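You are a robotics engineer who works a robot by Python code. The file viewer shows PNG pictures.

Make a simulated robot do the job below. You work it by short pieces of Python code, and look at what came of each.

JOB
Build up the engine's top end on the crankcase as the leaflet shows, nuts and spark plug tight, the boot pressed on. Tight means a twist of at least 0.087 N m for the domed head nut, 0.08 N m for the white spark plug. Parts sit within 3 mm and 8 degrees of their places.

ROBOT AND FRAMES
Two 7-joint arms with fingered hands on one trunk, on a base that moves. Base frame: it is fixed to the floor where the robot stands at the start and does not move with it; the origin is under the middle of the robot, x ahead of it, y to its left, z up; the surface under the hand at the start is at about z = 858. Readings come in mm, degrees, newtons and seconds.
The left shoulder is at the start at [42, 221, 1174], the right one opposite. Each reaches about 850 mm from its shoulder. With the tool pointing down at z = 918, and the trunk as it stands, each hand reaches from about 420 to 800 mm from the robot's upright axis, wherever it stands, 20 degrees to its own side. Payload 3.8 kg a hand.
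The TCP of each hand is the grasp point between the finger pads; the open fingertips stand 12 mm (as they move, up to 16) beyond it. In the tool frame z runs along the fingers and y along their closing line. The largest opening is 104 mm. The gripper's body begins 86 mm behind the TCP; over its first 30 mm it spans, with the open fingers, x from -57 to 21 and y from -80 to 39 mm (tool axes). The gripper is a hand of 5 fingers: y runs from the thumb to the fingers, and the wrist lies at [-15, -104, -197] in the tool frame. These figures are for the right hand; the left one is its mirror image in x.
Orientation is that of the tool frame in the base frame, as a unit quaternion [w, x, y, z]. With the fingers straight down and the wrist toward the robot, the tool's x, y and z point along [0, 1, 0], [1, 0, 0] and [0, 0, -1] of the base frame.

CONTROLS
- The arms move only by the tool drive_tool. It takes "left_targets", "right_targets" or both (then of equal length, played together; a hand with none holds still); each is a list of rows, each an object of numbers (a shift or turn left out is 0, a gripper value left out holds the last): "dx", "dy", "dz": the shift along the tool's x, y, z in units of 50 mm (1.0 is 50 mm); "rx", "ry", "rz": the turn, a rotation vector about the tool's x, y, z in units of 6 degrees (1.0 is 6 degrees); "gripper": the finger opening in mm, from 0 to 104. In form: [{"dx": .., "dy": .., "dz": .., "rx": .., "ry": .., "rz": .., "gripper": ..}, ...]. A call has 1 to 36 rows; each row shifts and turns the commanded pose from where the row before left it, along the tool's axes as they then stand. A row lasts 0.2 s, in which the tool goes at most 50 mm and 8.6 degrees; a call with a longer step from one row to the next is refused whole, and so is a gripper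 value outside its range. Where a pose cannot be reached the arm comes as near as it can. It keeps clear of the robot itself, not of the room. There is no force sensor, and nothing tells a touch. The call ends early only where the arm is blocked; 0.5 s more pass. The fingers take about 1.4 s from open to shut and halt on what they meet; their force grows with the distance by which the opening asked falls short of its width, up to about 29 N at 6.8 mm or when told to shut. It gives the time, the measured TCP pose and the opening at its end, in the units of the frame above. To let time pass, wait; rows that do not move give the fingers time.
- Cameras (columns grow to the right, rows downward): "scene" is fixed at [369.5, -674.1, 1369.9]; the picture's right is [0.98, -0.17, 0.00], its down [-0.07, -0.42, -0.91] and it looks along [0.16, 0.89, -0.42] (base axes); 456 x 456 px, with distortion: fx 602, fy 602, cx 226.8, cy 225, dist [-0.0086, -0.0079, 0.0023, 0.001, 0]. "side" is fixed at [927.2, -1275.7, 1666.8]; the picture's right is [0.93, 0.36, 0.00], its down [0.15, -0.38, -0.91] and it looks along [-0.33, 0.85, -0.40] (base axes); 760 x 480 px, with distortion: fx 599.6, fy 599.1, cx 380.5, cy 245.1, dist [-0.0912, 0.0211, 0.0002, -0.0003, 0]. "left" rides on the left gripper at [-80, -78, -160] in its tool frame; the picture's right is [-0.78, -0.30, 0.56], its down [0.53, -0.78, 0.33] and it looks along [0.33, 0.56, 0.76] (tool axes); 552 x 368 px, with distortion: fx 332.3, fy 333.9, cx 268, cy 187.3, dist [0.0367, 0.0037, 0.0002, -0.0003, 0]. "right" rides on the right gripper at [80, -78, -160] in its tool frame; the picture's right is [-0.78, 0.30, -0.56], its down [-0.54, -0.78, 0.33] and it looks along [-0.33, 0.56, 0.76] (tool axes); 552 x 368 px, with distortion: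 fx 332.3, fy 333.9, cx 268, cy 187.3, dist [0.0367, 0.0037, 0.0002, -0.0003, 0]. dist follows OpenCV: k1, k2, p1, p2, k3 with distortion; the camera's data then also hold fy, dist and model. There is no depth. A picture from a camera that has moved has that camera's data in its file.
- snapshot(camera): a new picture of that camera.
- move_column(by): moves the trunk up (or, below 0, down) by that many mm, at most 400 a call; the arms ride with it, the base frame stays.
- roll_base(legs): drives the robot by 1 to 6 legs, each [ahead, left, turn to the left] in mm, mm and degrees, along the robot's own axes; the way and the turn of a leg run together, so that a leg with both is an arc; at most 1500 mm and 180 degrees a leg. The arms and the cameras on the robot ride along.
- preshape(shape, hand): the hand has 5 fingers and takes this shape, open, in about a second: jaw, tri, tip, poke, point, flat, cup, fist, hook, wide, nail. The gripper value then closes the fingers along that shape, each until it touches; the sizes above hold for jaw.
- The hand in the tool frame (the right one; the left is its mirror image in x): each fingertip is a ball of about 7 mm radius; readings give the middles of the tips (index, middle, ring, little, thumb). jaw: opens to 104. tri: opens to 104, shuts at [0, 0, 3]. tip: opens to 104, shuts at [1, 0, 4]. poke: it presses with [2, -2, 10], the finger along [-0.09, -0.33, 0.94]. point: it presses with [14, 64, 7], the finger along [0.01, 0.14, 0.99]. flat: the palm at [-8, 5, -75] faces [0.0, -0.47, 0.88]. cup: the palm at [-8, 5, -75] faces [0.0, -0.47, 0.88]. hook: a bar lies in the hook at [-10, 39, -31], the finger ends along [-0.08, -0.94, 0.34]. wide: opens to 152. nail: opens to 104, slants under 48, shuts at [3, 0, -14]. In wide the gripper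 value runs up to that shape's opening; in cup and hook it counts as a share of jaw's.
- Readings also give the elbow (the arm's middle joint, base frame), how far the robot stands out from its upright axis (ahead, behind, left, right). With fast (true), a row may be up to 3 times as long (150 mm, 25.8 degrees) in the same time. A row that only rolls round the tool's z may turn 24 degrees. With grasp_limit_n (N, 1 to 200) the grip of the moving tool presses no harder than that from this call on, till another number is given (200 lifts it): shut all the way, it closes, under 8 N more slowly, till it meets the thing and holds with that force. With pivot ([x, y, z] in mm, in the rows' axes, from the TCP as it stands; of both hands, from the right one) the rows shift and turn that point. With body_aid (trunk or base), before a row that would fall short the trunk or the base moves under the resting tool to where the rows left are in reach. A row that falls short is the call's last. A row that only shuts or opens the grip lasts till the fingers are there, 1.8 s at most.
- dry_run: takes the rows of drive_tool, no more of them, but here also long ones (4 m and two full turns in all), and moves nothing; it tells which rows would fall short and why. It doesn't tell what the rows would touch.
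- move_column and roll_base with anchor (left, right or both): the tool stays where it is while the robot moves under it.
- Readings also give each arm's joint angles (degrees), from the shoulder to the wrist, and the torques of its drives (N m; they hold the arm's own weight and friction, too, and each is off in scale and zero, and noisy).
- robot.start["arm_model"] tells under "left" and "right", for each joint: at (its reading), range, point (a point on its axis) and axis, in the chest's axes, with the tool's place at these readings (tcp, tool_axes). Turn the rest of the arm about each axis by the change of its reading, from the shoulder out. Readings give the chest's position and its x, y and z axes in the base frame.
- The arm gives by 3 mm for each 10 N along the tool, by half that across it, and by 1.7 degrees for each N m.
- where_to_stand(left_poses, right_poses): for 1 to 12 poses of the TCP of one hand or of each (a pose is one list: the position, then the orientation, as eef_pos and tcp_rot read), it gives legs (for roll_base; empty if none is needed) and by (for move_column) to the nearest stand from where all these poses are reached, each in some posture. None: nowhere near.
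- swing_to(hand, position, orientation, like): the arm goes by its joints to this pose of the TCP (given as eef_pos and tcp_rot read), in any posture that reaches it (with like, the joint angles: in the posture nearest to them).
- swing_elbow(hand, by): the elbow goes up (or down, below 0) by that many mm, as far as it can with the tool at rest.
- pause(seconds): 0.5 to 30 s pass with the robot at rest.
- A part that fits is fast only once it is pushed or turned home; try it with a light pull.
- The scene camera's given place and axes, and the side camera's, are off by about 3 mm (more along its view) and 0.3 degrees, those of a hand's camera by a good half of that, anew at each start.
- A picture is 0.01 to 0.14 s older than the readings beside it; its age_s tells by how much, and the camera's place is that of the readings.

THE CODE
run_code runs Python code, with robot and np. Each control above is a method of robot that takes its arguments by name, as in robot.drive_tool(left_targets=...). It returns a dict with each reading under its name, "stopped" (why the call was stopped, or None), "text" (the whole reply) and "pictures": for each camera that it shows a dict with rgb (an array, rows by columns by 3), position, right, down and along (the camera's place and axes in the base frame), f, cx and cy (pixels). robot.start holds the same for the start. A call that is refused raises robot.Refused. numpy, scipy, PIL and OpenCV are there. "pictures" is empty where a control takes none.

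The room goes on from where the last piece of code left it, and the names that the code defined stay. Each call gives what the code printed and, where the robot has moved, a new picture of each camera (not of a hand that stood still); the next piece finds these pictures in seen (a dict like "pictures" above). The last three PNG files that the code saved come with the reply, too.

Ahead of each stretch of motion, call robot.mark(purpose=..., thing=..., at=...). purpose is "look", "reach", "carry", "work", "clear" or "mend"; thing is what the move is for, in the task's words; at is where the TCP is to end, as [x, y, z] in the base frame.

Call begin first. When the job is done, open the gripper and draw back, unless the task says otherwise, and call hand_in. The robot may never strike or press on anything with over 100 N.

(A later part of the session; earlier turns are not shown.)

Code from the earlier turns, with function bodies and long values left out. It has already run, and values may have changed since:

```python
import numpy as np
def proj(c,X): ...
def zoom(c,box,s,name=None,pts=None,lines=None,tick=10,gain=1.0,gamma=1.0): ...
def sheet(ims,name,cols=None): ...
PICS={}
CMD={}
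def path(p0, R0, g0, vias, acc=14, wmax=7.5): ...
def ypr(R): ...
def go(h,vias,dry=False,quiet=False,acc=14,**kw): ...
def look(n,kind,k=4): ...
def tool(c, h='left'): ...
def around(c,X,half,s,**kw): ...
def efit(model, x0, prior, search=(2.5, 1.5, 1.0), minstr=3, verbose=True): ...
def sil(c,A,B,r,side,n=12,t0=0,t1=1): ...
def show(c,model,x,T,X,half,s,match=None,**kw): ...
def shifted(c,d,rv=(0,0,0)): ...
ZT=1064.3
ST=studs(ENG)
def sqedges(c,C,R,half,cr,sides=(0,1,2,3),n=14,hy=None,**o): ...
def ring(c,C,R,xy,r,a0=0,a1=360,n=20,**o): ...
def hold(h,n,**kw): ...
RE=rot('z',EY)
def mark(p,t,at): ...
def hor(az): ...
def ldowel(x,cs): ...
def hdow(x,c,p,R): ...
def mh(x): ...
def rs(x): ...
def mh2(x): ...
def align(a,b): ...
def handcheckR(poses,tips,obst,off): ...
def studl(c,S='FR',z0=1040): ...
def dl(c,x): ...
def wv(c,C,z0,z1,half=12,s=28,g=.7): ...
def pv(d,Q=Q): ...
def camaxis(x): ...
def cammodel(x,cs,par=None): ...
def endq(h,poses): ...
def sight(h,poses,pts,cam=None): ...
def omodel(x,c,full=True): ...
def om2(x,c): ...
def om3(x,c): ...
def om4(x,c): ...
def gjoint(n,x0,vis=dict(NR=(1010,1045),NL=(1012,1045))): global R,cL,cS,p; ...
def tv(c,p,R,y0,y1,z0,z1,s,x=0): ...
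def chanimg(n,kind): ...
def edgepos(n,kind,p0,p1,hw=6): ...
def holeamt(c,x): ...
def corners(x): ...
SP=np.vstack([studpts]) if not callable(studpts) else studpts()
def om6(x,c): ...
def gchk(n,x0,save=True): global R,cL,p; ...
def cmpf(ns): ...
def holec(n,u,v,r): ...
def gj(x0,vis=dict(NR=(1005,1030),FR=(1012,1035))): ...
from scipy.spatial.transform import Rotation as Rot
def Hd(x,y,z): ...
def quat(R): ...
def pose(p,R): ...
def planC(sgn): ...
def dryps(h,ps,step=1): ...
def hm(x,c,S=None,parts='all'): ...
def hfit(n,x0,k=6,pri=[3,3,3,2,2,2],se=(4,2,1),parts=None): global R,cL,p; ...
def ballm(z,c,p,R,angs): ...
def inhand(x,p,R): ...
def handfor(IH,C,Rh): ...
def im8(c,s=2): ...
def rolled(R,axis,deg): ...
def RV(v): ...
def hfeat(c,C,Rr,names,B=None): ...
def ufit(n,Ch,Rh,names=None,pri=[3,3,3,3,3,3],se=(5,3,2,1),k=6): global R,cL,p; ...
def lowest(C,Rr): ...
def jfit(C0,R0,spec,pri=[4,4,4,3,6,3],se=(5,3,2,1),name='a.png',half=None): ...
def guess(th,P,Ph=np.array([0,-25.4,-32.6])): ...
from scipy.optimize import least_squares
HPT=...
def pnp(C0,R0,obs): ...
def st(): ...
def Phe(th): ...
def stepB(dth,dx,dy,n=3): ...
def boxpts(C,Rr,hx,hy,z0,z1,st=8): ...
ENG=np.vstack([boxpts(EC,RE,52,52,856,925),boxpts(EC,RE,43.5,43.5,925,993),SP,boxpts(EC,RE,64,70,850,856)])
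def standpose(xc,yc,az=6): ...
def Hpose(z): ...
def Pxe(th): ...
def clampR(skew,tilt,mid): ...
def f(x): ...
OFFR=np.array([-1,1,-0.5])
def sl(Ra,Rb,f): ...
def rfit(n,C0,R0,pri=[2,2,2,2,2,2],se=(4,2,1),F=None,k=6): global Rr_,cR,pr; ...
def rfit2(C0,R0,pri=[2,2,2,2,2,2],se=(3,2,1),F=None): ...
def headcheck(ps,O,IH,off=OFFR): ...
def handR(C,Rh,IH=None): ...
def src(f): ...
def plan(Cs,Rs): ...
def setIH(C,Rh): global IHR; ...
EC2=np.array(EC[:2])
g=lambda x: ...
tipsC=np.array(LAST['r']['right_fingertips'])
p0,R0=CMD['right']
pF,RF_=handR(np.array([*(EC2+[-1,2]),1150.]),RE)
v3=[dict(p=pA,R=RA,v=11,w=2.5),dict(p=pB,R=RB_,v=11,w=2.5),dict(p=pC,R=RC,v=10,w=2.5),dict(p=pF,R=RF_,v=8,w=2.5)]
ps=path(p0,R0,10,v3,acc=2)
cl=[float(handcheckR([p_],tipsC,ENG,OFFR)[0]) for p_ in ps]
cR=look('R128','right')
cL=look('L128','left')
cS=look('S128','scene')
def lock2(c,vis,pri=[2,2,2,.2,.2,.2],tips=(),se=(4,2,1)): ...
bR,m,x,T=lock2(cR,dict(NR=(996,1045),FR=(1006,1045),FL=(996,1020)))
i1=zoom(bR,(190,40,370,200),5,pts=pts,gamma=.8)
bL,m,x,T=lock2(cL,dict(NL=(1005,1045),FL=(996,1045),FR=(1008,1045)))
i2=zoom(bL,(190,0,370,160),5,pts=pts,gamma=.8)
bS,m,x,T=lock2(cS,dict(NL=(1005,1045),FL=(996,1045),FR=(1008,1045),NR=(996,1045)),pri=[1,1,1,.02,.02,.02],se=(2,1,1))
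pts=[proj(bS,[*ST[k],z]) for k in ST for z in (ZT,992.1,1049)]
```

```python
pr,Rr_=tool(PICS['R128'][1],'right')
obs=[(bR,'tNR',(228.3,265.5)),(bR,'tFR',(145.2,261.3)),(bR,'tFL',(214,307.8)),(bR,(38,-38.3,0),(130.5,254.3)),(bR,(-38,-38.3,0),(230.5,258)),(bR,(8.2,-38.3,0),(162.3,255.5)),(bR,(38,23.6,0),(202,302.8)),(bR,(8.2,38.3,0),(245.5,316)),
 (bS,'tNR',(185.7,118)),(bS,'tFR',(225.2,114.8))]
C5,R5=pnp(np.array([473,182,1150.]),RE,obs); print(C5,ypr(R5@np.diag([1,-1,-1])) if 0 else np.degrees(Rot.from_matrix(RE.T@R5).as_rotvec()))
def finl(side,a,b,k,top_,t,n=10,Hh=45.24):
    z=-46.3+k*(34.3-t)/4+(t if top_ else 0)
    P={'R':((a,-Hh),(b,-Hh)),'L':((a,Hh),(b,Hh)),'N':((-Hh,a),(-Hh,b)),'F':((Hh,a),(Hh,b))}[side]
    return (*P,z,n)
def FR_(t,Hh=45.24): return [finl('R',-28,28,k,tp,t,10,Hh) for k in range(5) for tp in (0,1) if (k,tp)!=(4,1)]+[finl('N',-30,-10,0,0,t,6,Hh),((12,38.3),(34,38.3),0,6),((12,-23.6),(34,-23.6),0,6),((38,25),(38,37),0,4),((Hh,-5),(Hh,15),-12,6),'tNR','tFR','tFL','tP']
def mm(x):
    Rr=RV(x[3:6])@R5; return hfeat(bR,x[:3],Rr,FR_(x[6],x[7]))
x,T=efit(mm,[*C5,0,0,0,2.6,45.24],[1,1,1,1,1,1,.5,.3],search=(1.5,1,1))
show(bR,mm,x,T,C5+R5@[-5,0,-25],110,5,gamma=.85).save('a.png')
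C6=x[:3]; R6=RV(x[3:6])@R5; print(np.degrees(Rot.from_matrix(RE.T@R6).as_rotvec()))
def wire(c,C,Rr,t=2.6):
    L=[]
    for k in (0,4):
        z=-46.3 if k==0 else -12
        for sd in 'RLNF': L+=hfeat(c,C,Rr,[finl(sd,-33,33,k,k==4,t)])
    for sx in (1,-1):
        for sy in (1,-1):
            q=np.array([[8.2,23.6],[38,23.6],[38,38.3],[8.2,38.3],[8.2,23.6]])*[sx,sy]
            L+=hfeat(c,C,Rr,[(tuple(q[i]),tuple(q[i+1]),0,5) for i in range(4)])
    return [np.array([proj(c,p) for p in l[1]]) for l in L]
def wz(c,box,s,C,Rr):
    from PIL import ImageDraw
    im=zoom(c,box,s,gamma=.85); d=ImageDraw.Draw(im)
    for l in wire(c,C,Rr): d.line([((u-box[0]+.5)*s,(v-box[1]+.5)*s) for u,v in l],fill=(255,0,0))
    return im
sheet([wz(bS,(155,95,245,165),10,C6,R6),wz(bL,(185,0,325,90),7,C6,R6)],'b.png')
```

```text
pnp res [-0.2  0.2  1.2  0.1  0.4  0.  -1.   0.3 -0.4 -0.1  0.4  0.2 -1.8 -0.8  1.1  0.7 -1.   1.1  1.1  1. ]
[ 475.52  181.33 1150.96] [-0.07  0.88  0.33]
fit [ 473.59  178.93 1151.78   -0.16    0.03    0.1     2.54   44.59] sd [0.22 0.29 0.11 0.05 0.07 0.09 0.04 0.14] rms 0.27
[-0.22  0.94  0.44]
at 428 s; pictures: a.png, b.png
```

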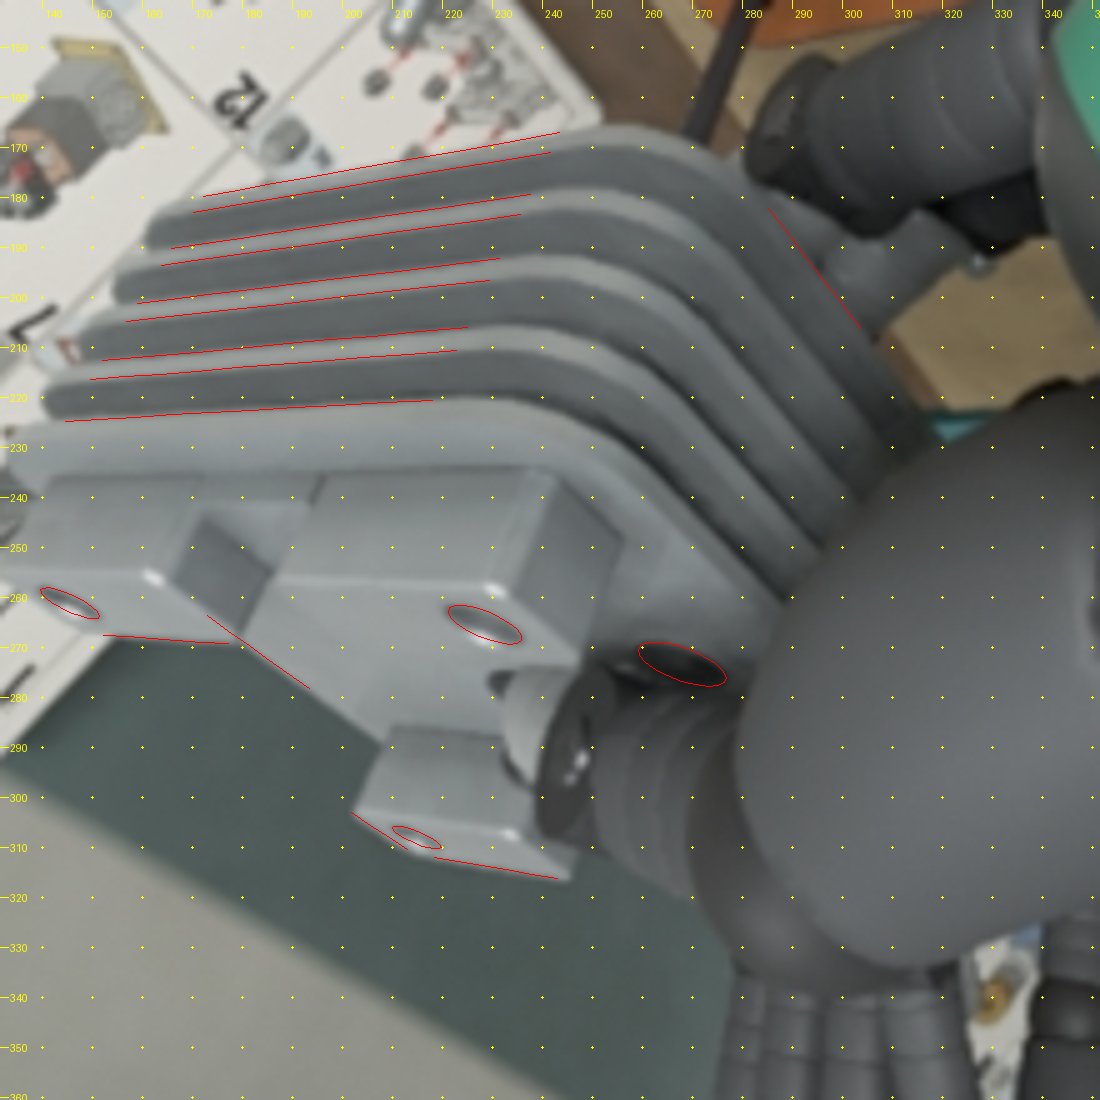

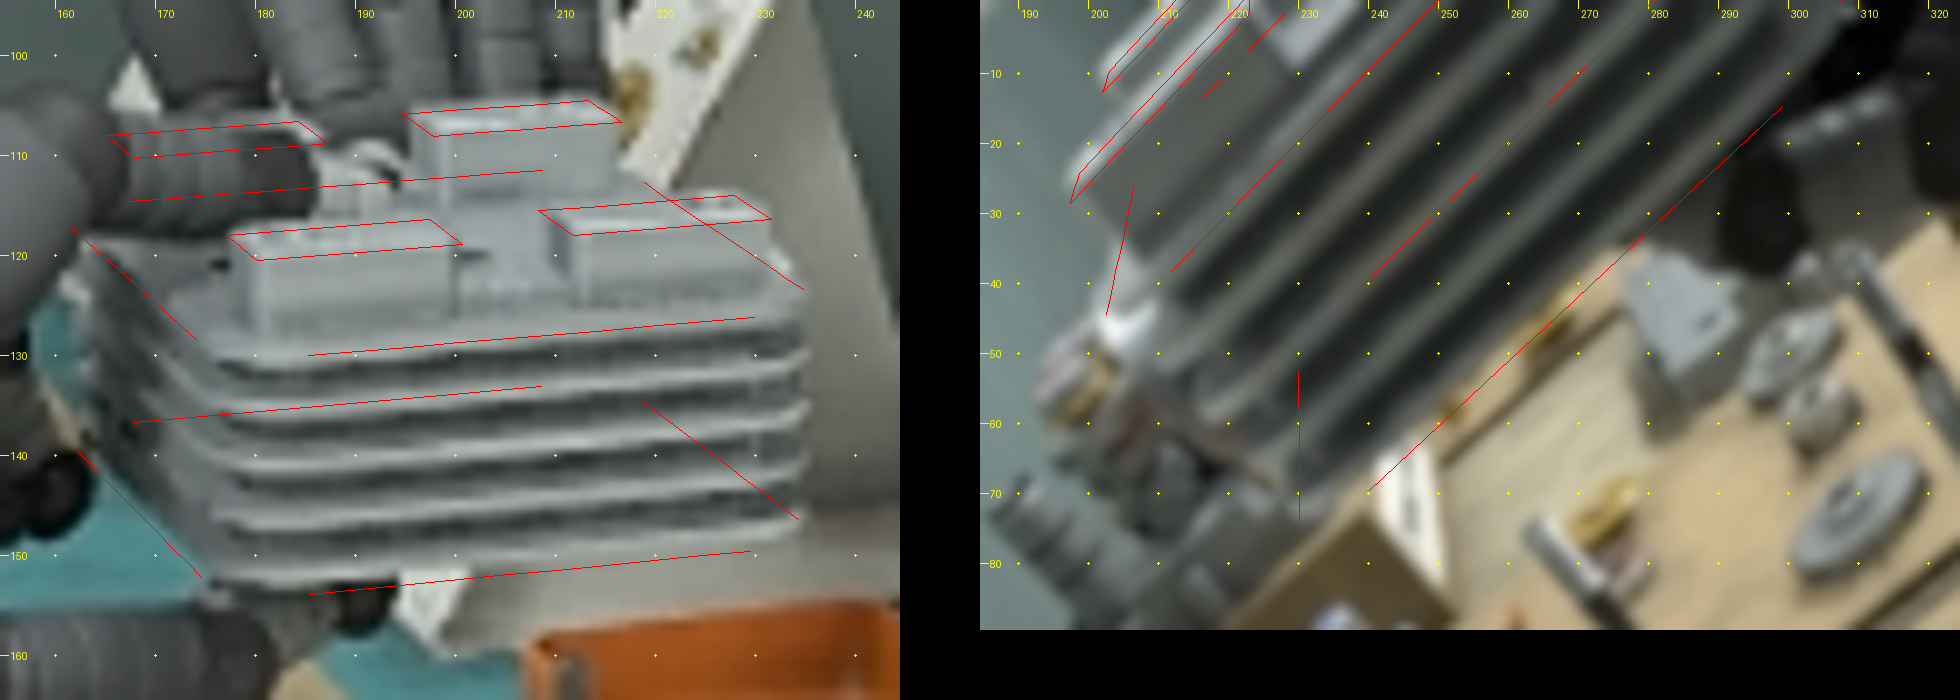

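```python
def finl(side,a,b,k,top_,P,n=10):
    t,Hh,zb=P
    z=-zb+k*(zb-12-t)/4+(t if top_ else 0)
    Q={'R':((a,-Hh),(b,-Hh)),'L':((a,Hh),(b,Hh)),'N':((-Hh,a),(-Hh,b)),'F':((Hh,a),(Hh,b))}[side]
    return (*Q,z,n)
def featR(P): return [finl('R',-28,28,k,tp,P) for k in range(5) for tp in (0,1) if (k,tp)!=(4,1)]+[finl('N',-30,-8,0,0,P,6),finl('N',-30,-5,4,1,P,6),((12,38.3),(34,38.3),0,6),((12,-23.6),(34,-23.6),0,6),((38,25),(38,37),0,4),finl('F',-5,15,4,1,P,6),'tNR','tFR','tFL','tP']
def featS(P): return [finl('R',-28,28,k,0,P) for k in range(5)]+[finl('N',-25,20,0,0,P,10),((12,38.3),(34,38.3),0,6)]+[((-38,-23.6),(-38,-38.3),0,4)]
def featL(P): return [finl('L',-25,28,0,0,P,14),((12,23.6),(34,23.6),0,6)]
def jm(x,R_0,cams):
    Rr=RV(x[3:6])@R_0; P=x[6:9]
    return sum([hfeat(c,x[:3],Rr,f(P)) for c,f in cams],[])
cams=[(bR,featR),(bS,featS),(bL,featL)]
mm=lambda x:jm(x,R5,cams)
x,T=efit(mm,[*C5,0,0,0,2.54,45.2,45.6],[2,2,2,1,1,1,.3,.3,1],search=(1.5,1,1))
C6=x[:3]; R6=RV(x[3:6])@R5; PF=x[6:9]; print(np.degrees(Rot.from_matrix(RE.T@R6).as_rotvec()), C6+R6@[0,0,-46.3]-[*EC2,0])
sheet([show(bR,mm,x,T,C5+R5@[-5,0,-25],110,4,gamma=.85),show(bS,mm,x,T,C5+R5@[-5,0,-25],44,10,gamma=.85)],'a.png')
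show(bL,mm,x,T,C5+R5@[0,30,-35],70,6,gamma=.85).save('b.png')
```

```text
fit [ 472.96  177.86 1152.18   -0.42   -0.07   -0.05    2.28   44.72   45.27] sd [0.14 0.15 0.06 0.06 0.06 0.09 0.05 0.11 0.09] rms 0.31
[-0.5   0.89  0.28] [  -1.94   -3.01 1105.89]
at 428 s; pictures: a.png, b.png
```

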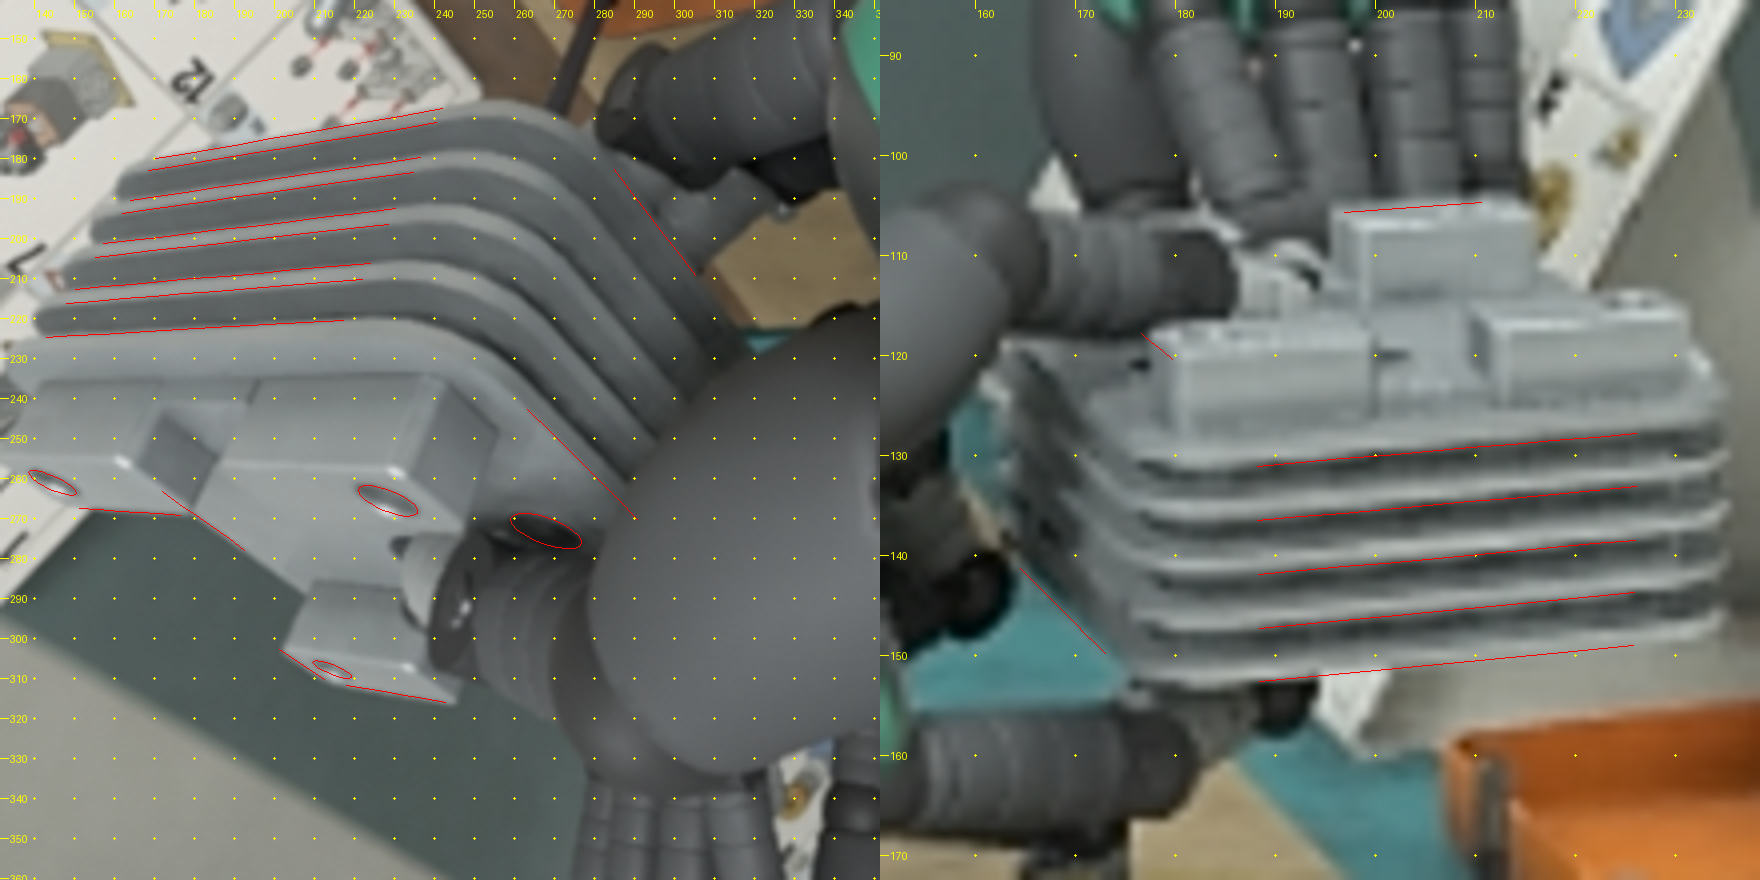

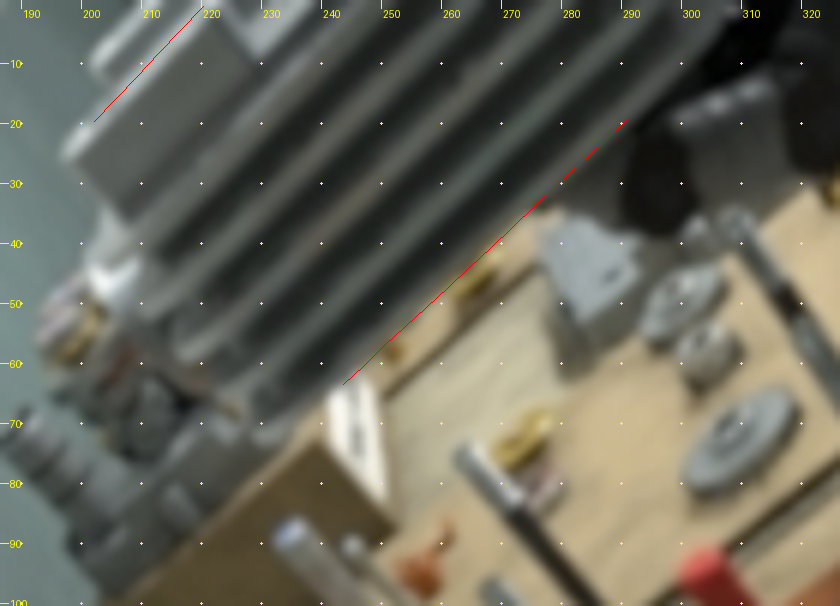

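```python
def ballsil(c,X,r,dirv,a=60,n=9):
    d=np.array(X)-c['position']; d/=np.linalg.norm(d); u=np.array(dirv,float)-d*(d@dirv); u/=np.linalg.norm(u); w=np.cross(d,u)
    t=np.radians(np.linspace(-a,a,n)); return (c,np.array(X)+r*(np.cos(t)[:,None]*u+np.sin(t)[:,None]*w))
def engfeat(b,vis,tips,G,sides,bore):
    L=[(b,sil(b,[*ST[k],z0],[*ST[k],z1],2.66,sd,16)) for k,(z0,z1) in vis.items() for sd in (1,-1)]
    Cg=np.array([EC2[0]+G[0],EC2[1]+G[1],992.1]); Rg=RV([0,0,G[2]])@RE
    L+=sqedges(b,Cg,Rg,G[3],12,sides=sides,n=10)
    if bore: L.append(ring(b,Cg,Rg,(0,0),G[4],bore[0],bore[1],24))
    L+=[ballsil(b,[*ST[k],G[5]-3],3,np.array([0,0,1.])) for k in tips]
    return L
G0=[0,0,0,42,23,ZT]
mt=lambda x:engfeat(bR,dict(NR=(996,1045),FR=(1006,1045),FL=(996,1020)),['NR','FR'],x,(0,2,3),(0,360))+engfeat(bL,dict(NL=(1005,1045),FL=(996,1045),FR=(1008,1045)),['FL','FR'],x,(1,2),(0,360))+engfeat(bS,dict(NL=(1005,1045),FL=(996,1045),FR=(1008,1045),NR=(996,1045)),['NR','FR','FL'],x,(2,3),(0,360))
x,T=efit(mt,G0,[1,1,1,3,3,1],search=(4,2,1)); G1=x
sheet([show(bR,mt,x,T,[*EC2,1020],90,5,gamma=.85),show(bL,mt,x,T,[*EC2,1020],75,6,gamma=.85)],'a.png')
show(bS,mt,x,T,[*EC2,1020],45,10,gamma=.85).save('b.png')
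sheet([zoom(bR,(134,250,158,272),22,gamma=1),zoom(bR,(216,254,240,276),22),zoom(bR,(202,297,226,319),22)],'c.png')
```

```text
fit [  -0.92   -0.19   -0.26   43.31   25.03 1064.37] sd [0.07 0.09 0.14 0.08 0.08 0.09] rms 0.29
at 428 s; pictures: a.png, b.png, c.png
```

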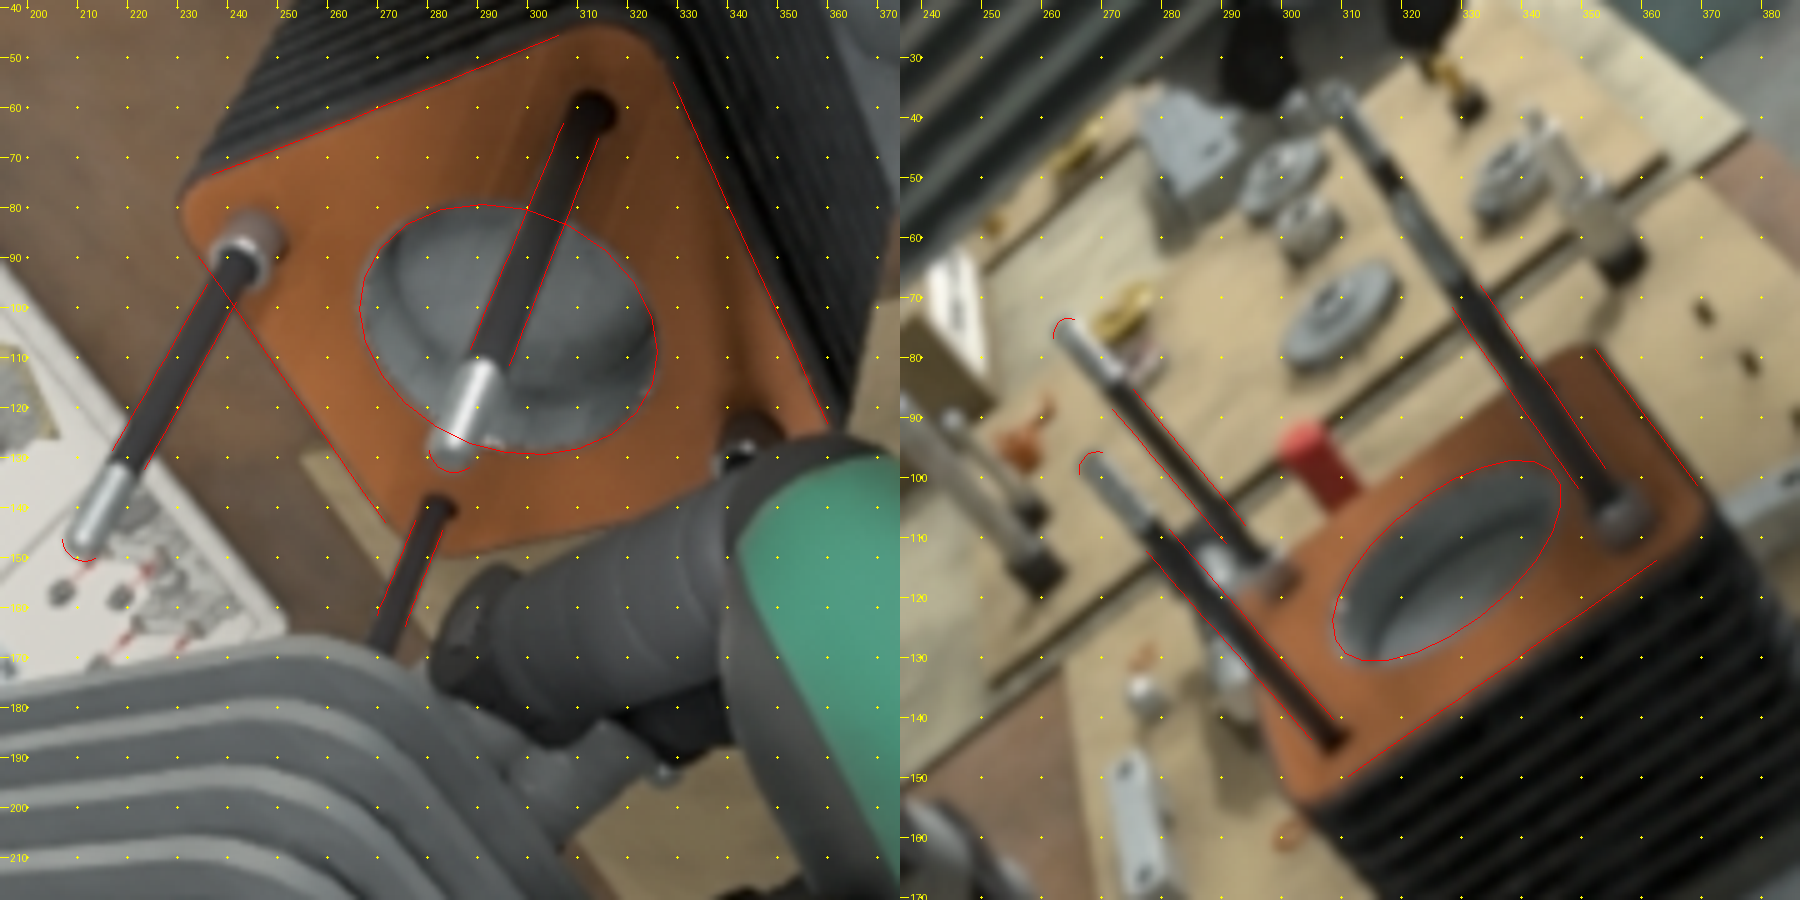

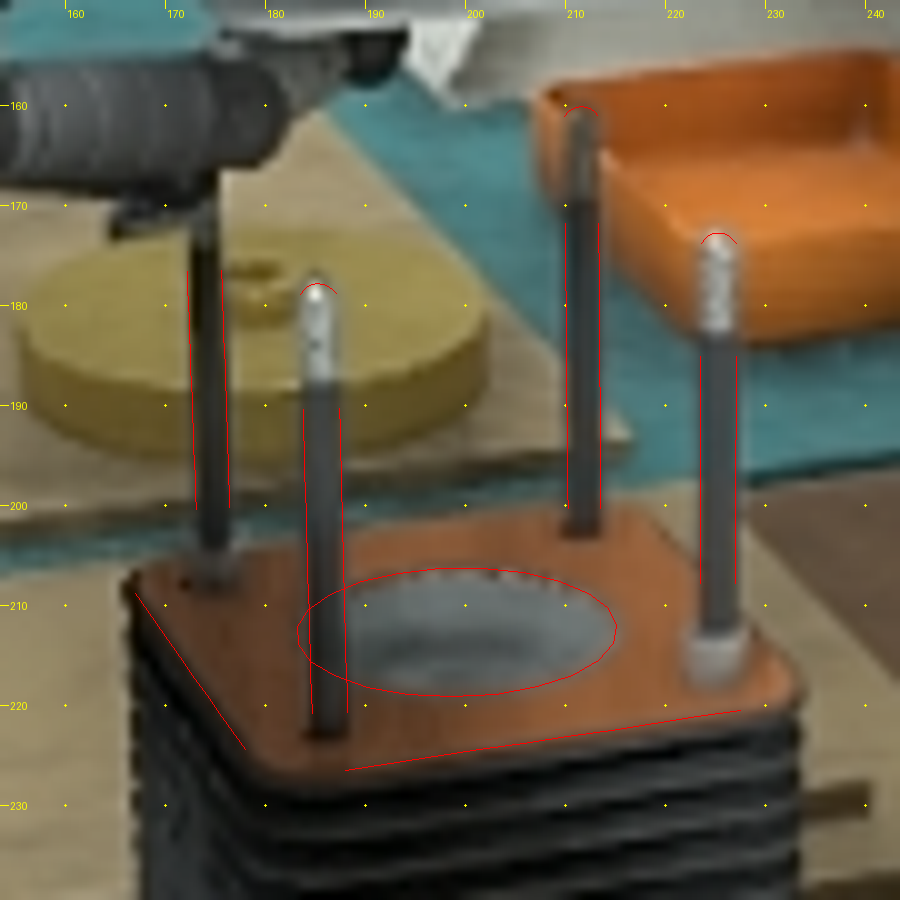

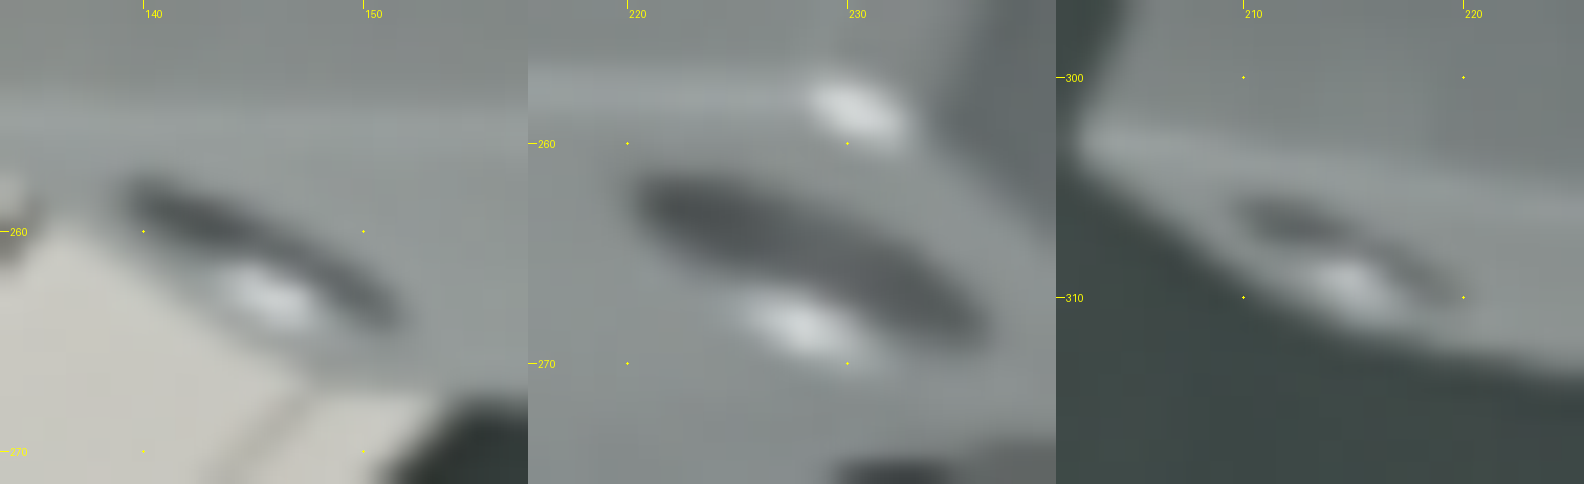

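```python
from scipy.ndimage import map_coordinates, gaussian_filter
def projN(c,X): return np.array([proj(c,p) for p in X])
def edges_of(L,s,minstr=3):
    out=[]
    for l in L:
        c,X=l[0],l[1]; U=projN(c,X); t=np.gradient(U,axis=0); n=np.c_[-t[:,1],t[:,0]]; n/=np.linalg.norm(n,axis=1)[:,None]
        d=np.arange(-s-.5,s+.51,.125); im=c['rgb'].astype(float)
        P=U[:,None,:]+d[None,:,None]*n[:,None,:]
        V=np.stack([map_coordinates(im[...,k],[P[...,1],P[...,0]],order=3,mode='nearest') for k in range(3)],-1)
        Gd=np.linalg.norm(V[:,8:]-V[:,:-8],axis=-1)/np.sqrt(3); dd=d[4:-4]
        j=Gd.argmax(1); ok=(Gd.max(1)>minstr)&(j>0)&(j<len(dd)-1)
        out.append((U+dd[j][:,None]*n,n,ok))
    return out
def efit2(model,x0,prior,pts=None,search=(1.5,1,1),sig=.4):
    x=np.array(x0,float); x0=x.copy(); prior=np.array(prior,float)
    for s in search:
        T=edges_of(model(x),s)
        def f(x):
            r=[(((projN(l[0],l[1])-t[0])*t[1]).sum(1)*t[2])/sig*np.sqrt(3/len(t[2])) for l,t in zip(model(x),T)]
            return np.concatenate(r+([pts(x)] if pts else [])+[(x-x0)/prior])
        s_=least_squares(f,x,loss='soft_l1'); x=s_.x
    sd=np.sqrt(np.diag(np.linalg.inv(s_.jac.T@s_.jac)))
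    print('fit',x.round(2),'sd',sd.round(2))
    print(' line res',[round(float((((projN(l[0],l[1])-t[0])*t[1]).sum(1)[t[2]]).mean()),2) if t[2].any() else None for l,t in zip(model(x),T)])
    if pts: print(' pts',pts(x).round(1))
    return x
def draw(c,L,box,s,**kw):
    from PIL import ImageDraw
    im=zoom(c,box,s,**kw); d=ImageDraw.Draw(im)
    for l in L:
        if l[0] is c: d.line([((u-box[0]+.5)*s,(v-box[1]+.5)*s) for u,v in projN(c,l[1])],fill=(255,0,0))
    return im
def featR(P): return [finl('R',-28,28,k,tp,P[:3]) for k in range(5) for tp in (0,1) if (k,tp)!=(4,1)]+[finl('N',-30,-8,0,0,P[:3],6),((12,P[3]),(34,P[3]),0,6),((12,-P[4]),(34,-P[4]),0,6),((P[5],26),(P[5],36),0,4),((P[5],-26),(P[5],-36),0,4),finl('F',-5,15,4,1,P[:3],6)]
def featS(P): return [finl('R',-28,28,k,0,P[:3]) for k in range(5)]+[finl('N',-25,20,0,0,P[:3],10),((12,P[3]),(34,P[3]),0,6)]
def featL(P): return [finl('L',-25,28,0,0,P[:3],14)]
def jm(x,R_0,cams):
    Rr=RV(x[3:6])@R_0; P=x[6:]
    return sum([hfeat(c,x[:3],Rr,f(P)) for c,f in cams],[])
cams=[(bR,featR),(bS,featS),(bL,featL)]
HP=[(bR,'tFR',(145.5,261.2)),(bR,'tNR',(228.4,265.6)),(bR,'tFL',(214.7,308))]
def ptf(R_0,HP): return lambda x:np.concatenate([(np.array(proj(c,x[:3]+RV(x[3:6])@R_0@np.array(HPT[k])))-uv)/.25 for c,k,uv in HP])
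mm=lambda x:jm(x,R6,cams)
x=efit2(mm,[*C6,0,0,0,*PF,38.3,23.6,38],[3,3,3,2,2,2,.3,.7,1,.7,.7,.7],ptf(R6,HP))
C7=x[:3]; R7=RV(x[3:6])@R6; PF7=x[6:]; print(np.degrees(Rot.from_matrix(RE.T@R7).as_rotvec()), C7+R7@[0,0,-46.3]-[*EC2,0])
sheet([draw(bR,mm(x),(120,150,330,330),4.5),draw(bS,mm(x),(155,95,245,165),10)],'a.png')
```

```text
fit [ 472.66  177.63 1152.35   -0.01   -0.04    0.07    2.36   44.63   45.48   38.77   23.97   38.03] sd [0.24 0.33 0.13 0.14 0.15 0.12 0.1  0.27 0.2  0.59 0.34 0.5 ]
 line res [0.0, -0.06, -0.17, -0.01, -0.13, 0.13, 0.23, 0.35, -0.35, 0.32, 0.01, -0.05, -0.13, -0.47, -0.2, 0.25, 0.14, 0.27, 0.44, 0.3, -0.38, 0.33, 0.18]
 pts [-3.6  1.2  0.6  0.9  0.1  0.6]
[-0.52  0.85  0.35] [  -2.21   -3.25 1106.06]
at 428 s; pictures: a.png
```

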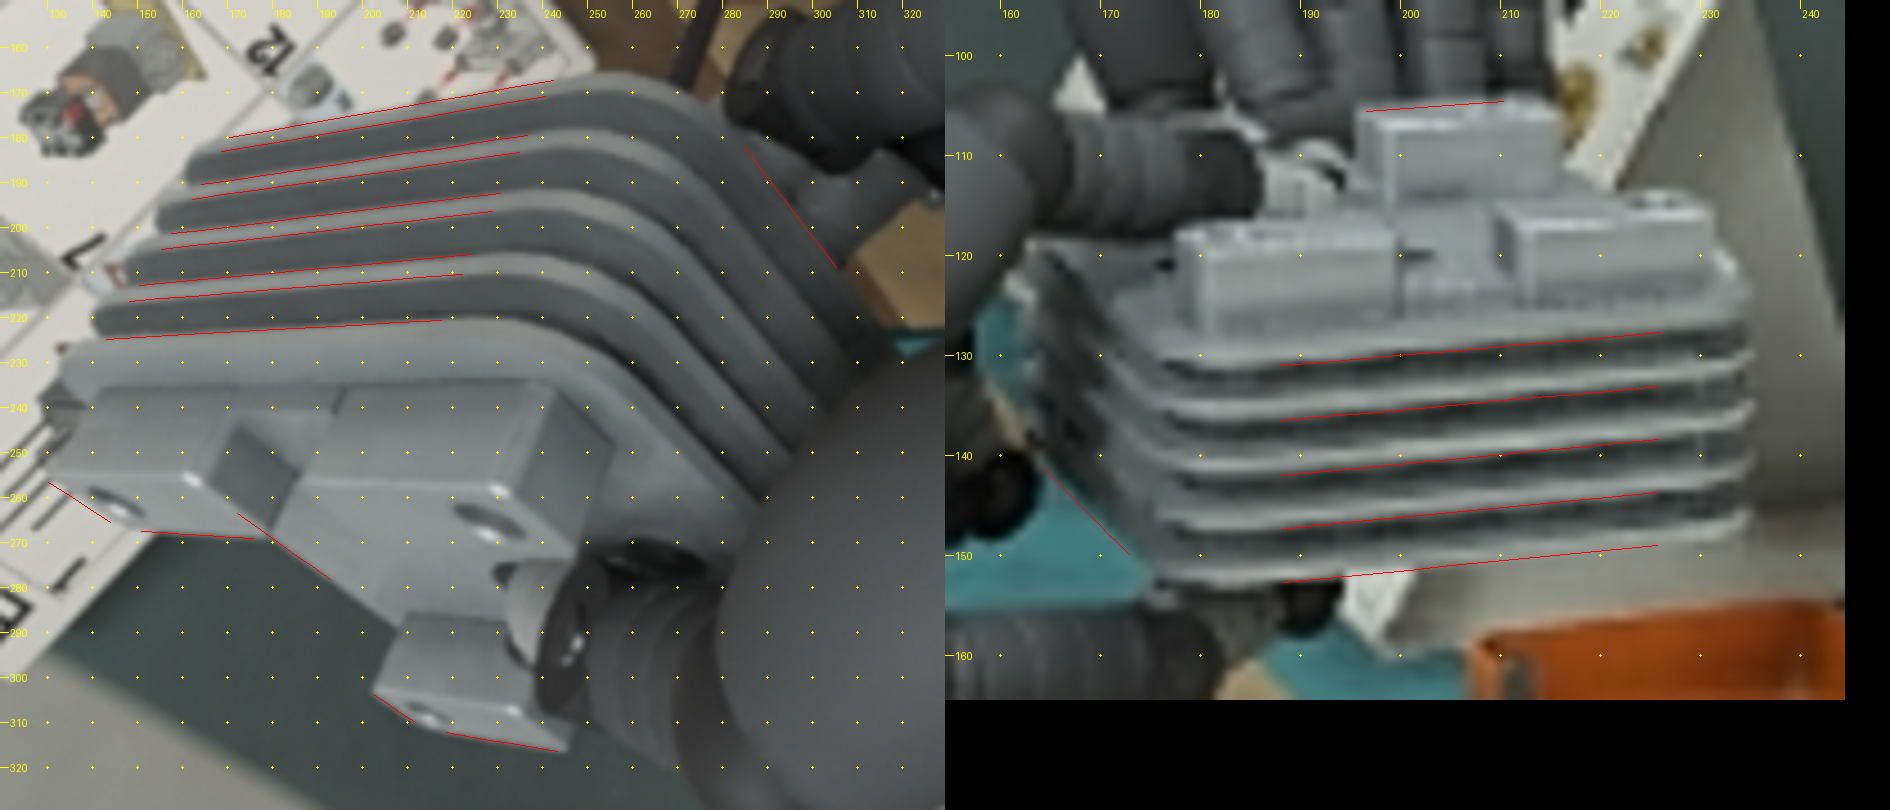

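```python
Cb=C7+R7@[0,0,-46.3]+[.5,.8,0]
Rerr=R7@RE.T
p,R=CMD['right']; Q=Rerr.T
tgt=np.array([*EC2,1075.]); pn=tgt+Q@(p-Cb); Rn=Q@R
vv=[dict(p=pn+[0,0,24],R=Rn,v=3,w=1),dict(p=pn,R=Rn,v=4,w=1)]
mark('carry','cylinder head',pn)
r=go('right',vv,acc=1.5)
r=hold('right',4)
cR=look('R129','right',6); cL=look('L129','left',6); cS=look('S129','scene',6)
sheet([zoom(cR,(120,60,380,330),3.6,gamma=.8),zoom(cL,(185,0,375,170),5.5,gamma=.8)],'a.png')
zoom(cS,(140,105,250,230),8).save('b.png')
```

```text
right t 430.1 cmd [ 460.44  182.36 1093.16] read-cmd [-0.54  1.44  1.04] rot [0.34 0.19 0.05] ypr [ 26.12  89.01 173.89] w 23.7 stop None
   q [102.5, 30.5, -90.9, 130.0, -136.8, 70.5, 77.2] tq [13.33, -0.53, 8.84, -1.67, -2.14, -0.47, -0.22] chest [3.7, 106.8, 1178.1]
   tips [[7.6, 22.2, 4.6], [-8.7, 20.8, 4.7], [-25.1, -3.6, -66.5], [-37.7, -5.4, -70.9], [0.8, -21.7, 3.4]]
right t 431.0 cmd [ 460.44  182.36 1093.16] read-cmd [-0.44  1.44  1.14] rot [0.34 0.19 0.05] ypr [ 26.12  89.01 173.89] w 23.7 stop None
   q [102.5, 30.5, -90.8, 130.0, -136.8, 70.5, 77.2] tq [14.04, -1.0, 8.86, -1.87, -2.1, -0.41, -0.28] chest [3.7, 106.8, 1178.1]
   tips [[7.6, 22.2, 4.6], [-8.7, 20.8, 4.7], [-25.1, -3.6, -66.5], [-37.7, -5.4, -70.9], [0.8, -21.7, 3.4]]
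at 431 s; pictures: scene, right, side, b.png
```

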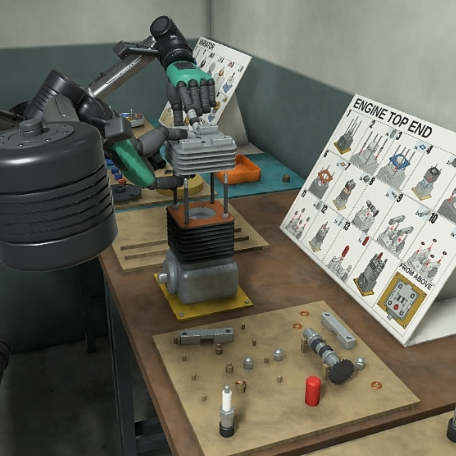

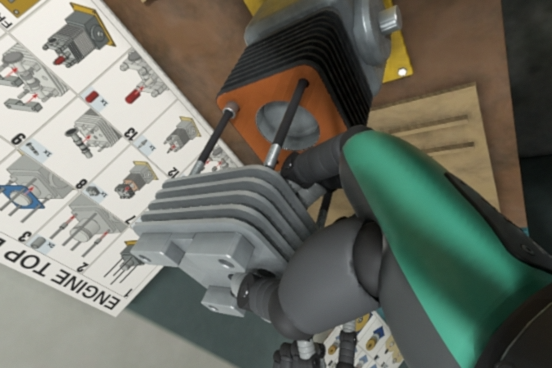

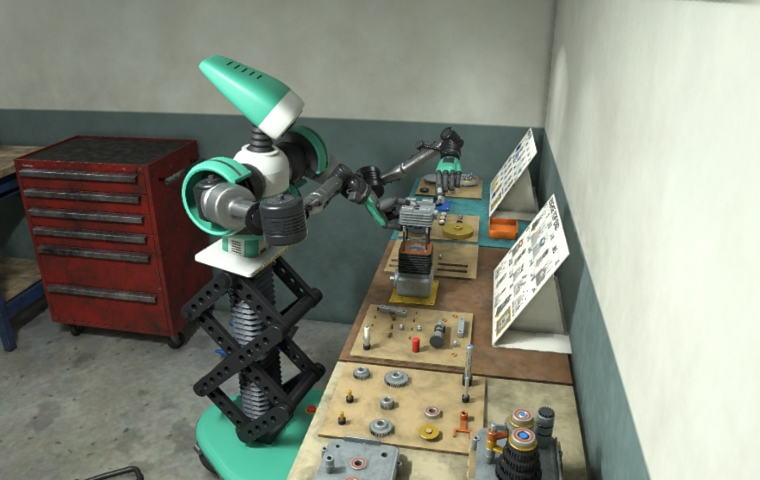

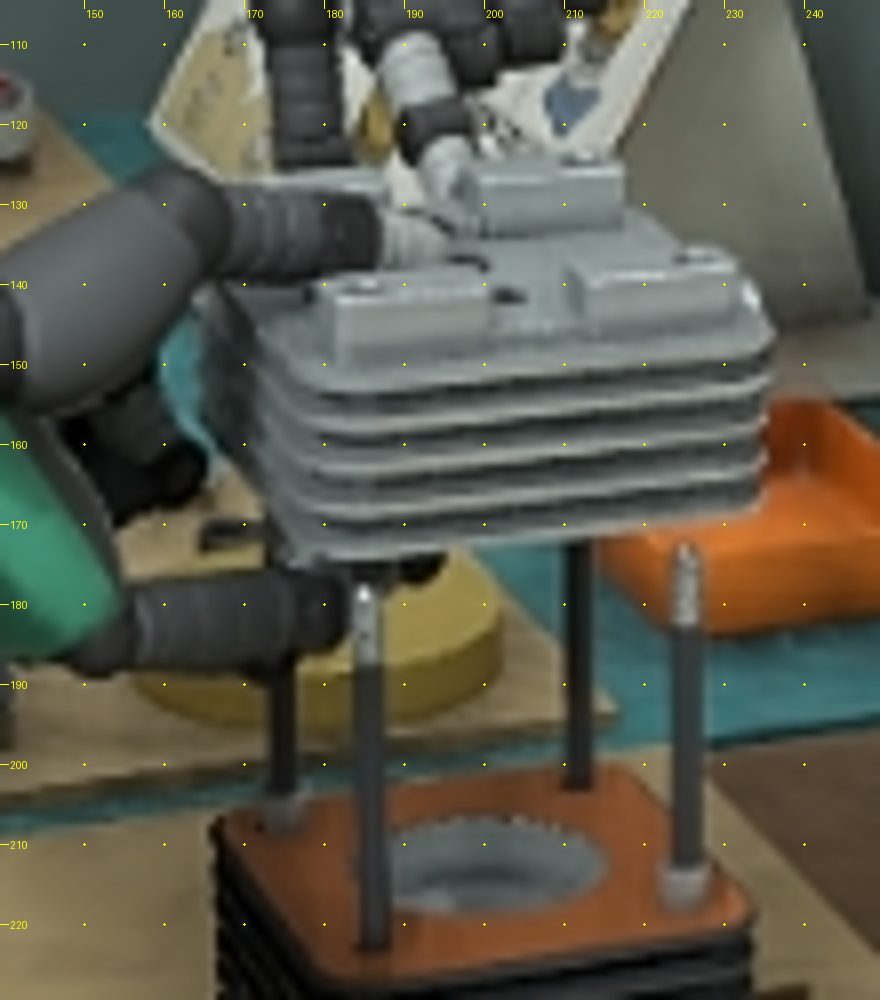

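```python
def lockall(cR,cL,cS,visR,visL,visS,tR=(),tL=(),tS=(),sR=(2,3),sL=(1,2),sS=(2,3),bore=(0,360)):
    out=[]
    for c,vis,tp,sd,pri in((cR,visR,tR,sR,[2,2,2,.15,.15,.15]),(cL,visL,tL,sL,[2,2,2,.15,.15,.15]),(cS,visS,tS,sS,[1,1,1,.02,.02,.02])):
        m=lambda x:engfeat(shifted(c,x[:3],x[3:6]),vis,tp,G1,sd,bore)
        x,T=efit(m,np.zeros(6),pri,search=(3,2,1)); out.append(shifted(c,x[:3],x[3:6]))
    return out
bR,bL,bS=lockall(cR,cL,cS,dict(NR=(996,1045),FR=(1006,1045),NL=(1035,1046)),dict(NL=(1005,1045),FL=(996,1045),FR=(1008,1045)),dict(NL=(1005,1028),FL=(996,1040),FR=(1008,1045),NR=(996,1045)),tL=['FL'],tS=['FR'],sR=(0,2,3))
sheet([zoom(bR,(132,238,160,266),20,gamma=1),zoom(bR,(214,246,242,274),20),zoom(bR,(200,294,228,322),20)],'c.png')
sheet([zoom(bR,(120,60,380,330),3.6,gamma=.8),zoom(bL,(185,0,375,170),5,gamma=.8)],'b.png')
```

```text
fit [-0.59 -0.45  0.18  0.   -0.32 -0.03] sd [0.28 0.3  0.56 0.11 0.1  0.05] rms 0.25
fit [-1.11 -1.2  -0.63  0.03 -0.14  0.28] sd [0.64 0.58 0.72 0.11 0.12 0.1 ] rms 0.38
fit [-0.15 -1.48  0.63  0.    0.    0.01] sd [0.35 1.17 0.59 0.02 0.02 0.02] rms 0.23
at 431 s; pictures: c.png, b.png
```

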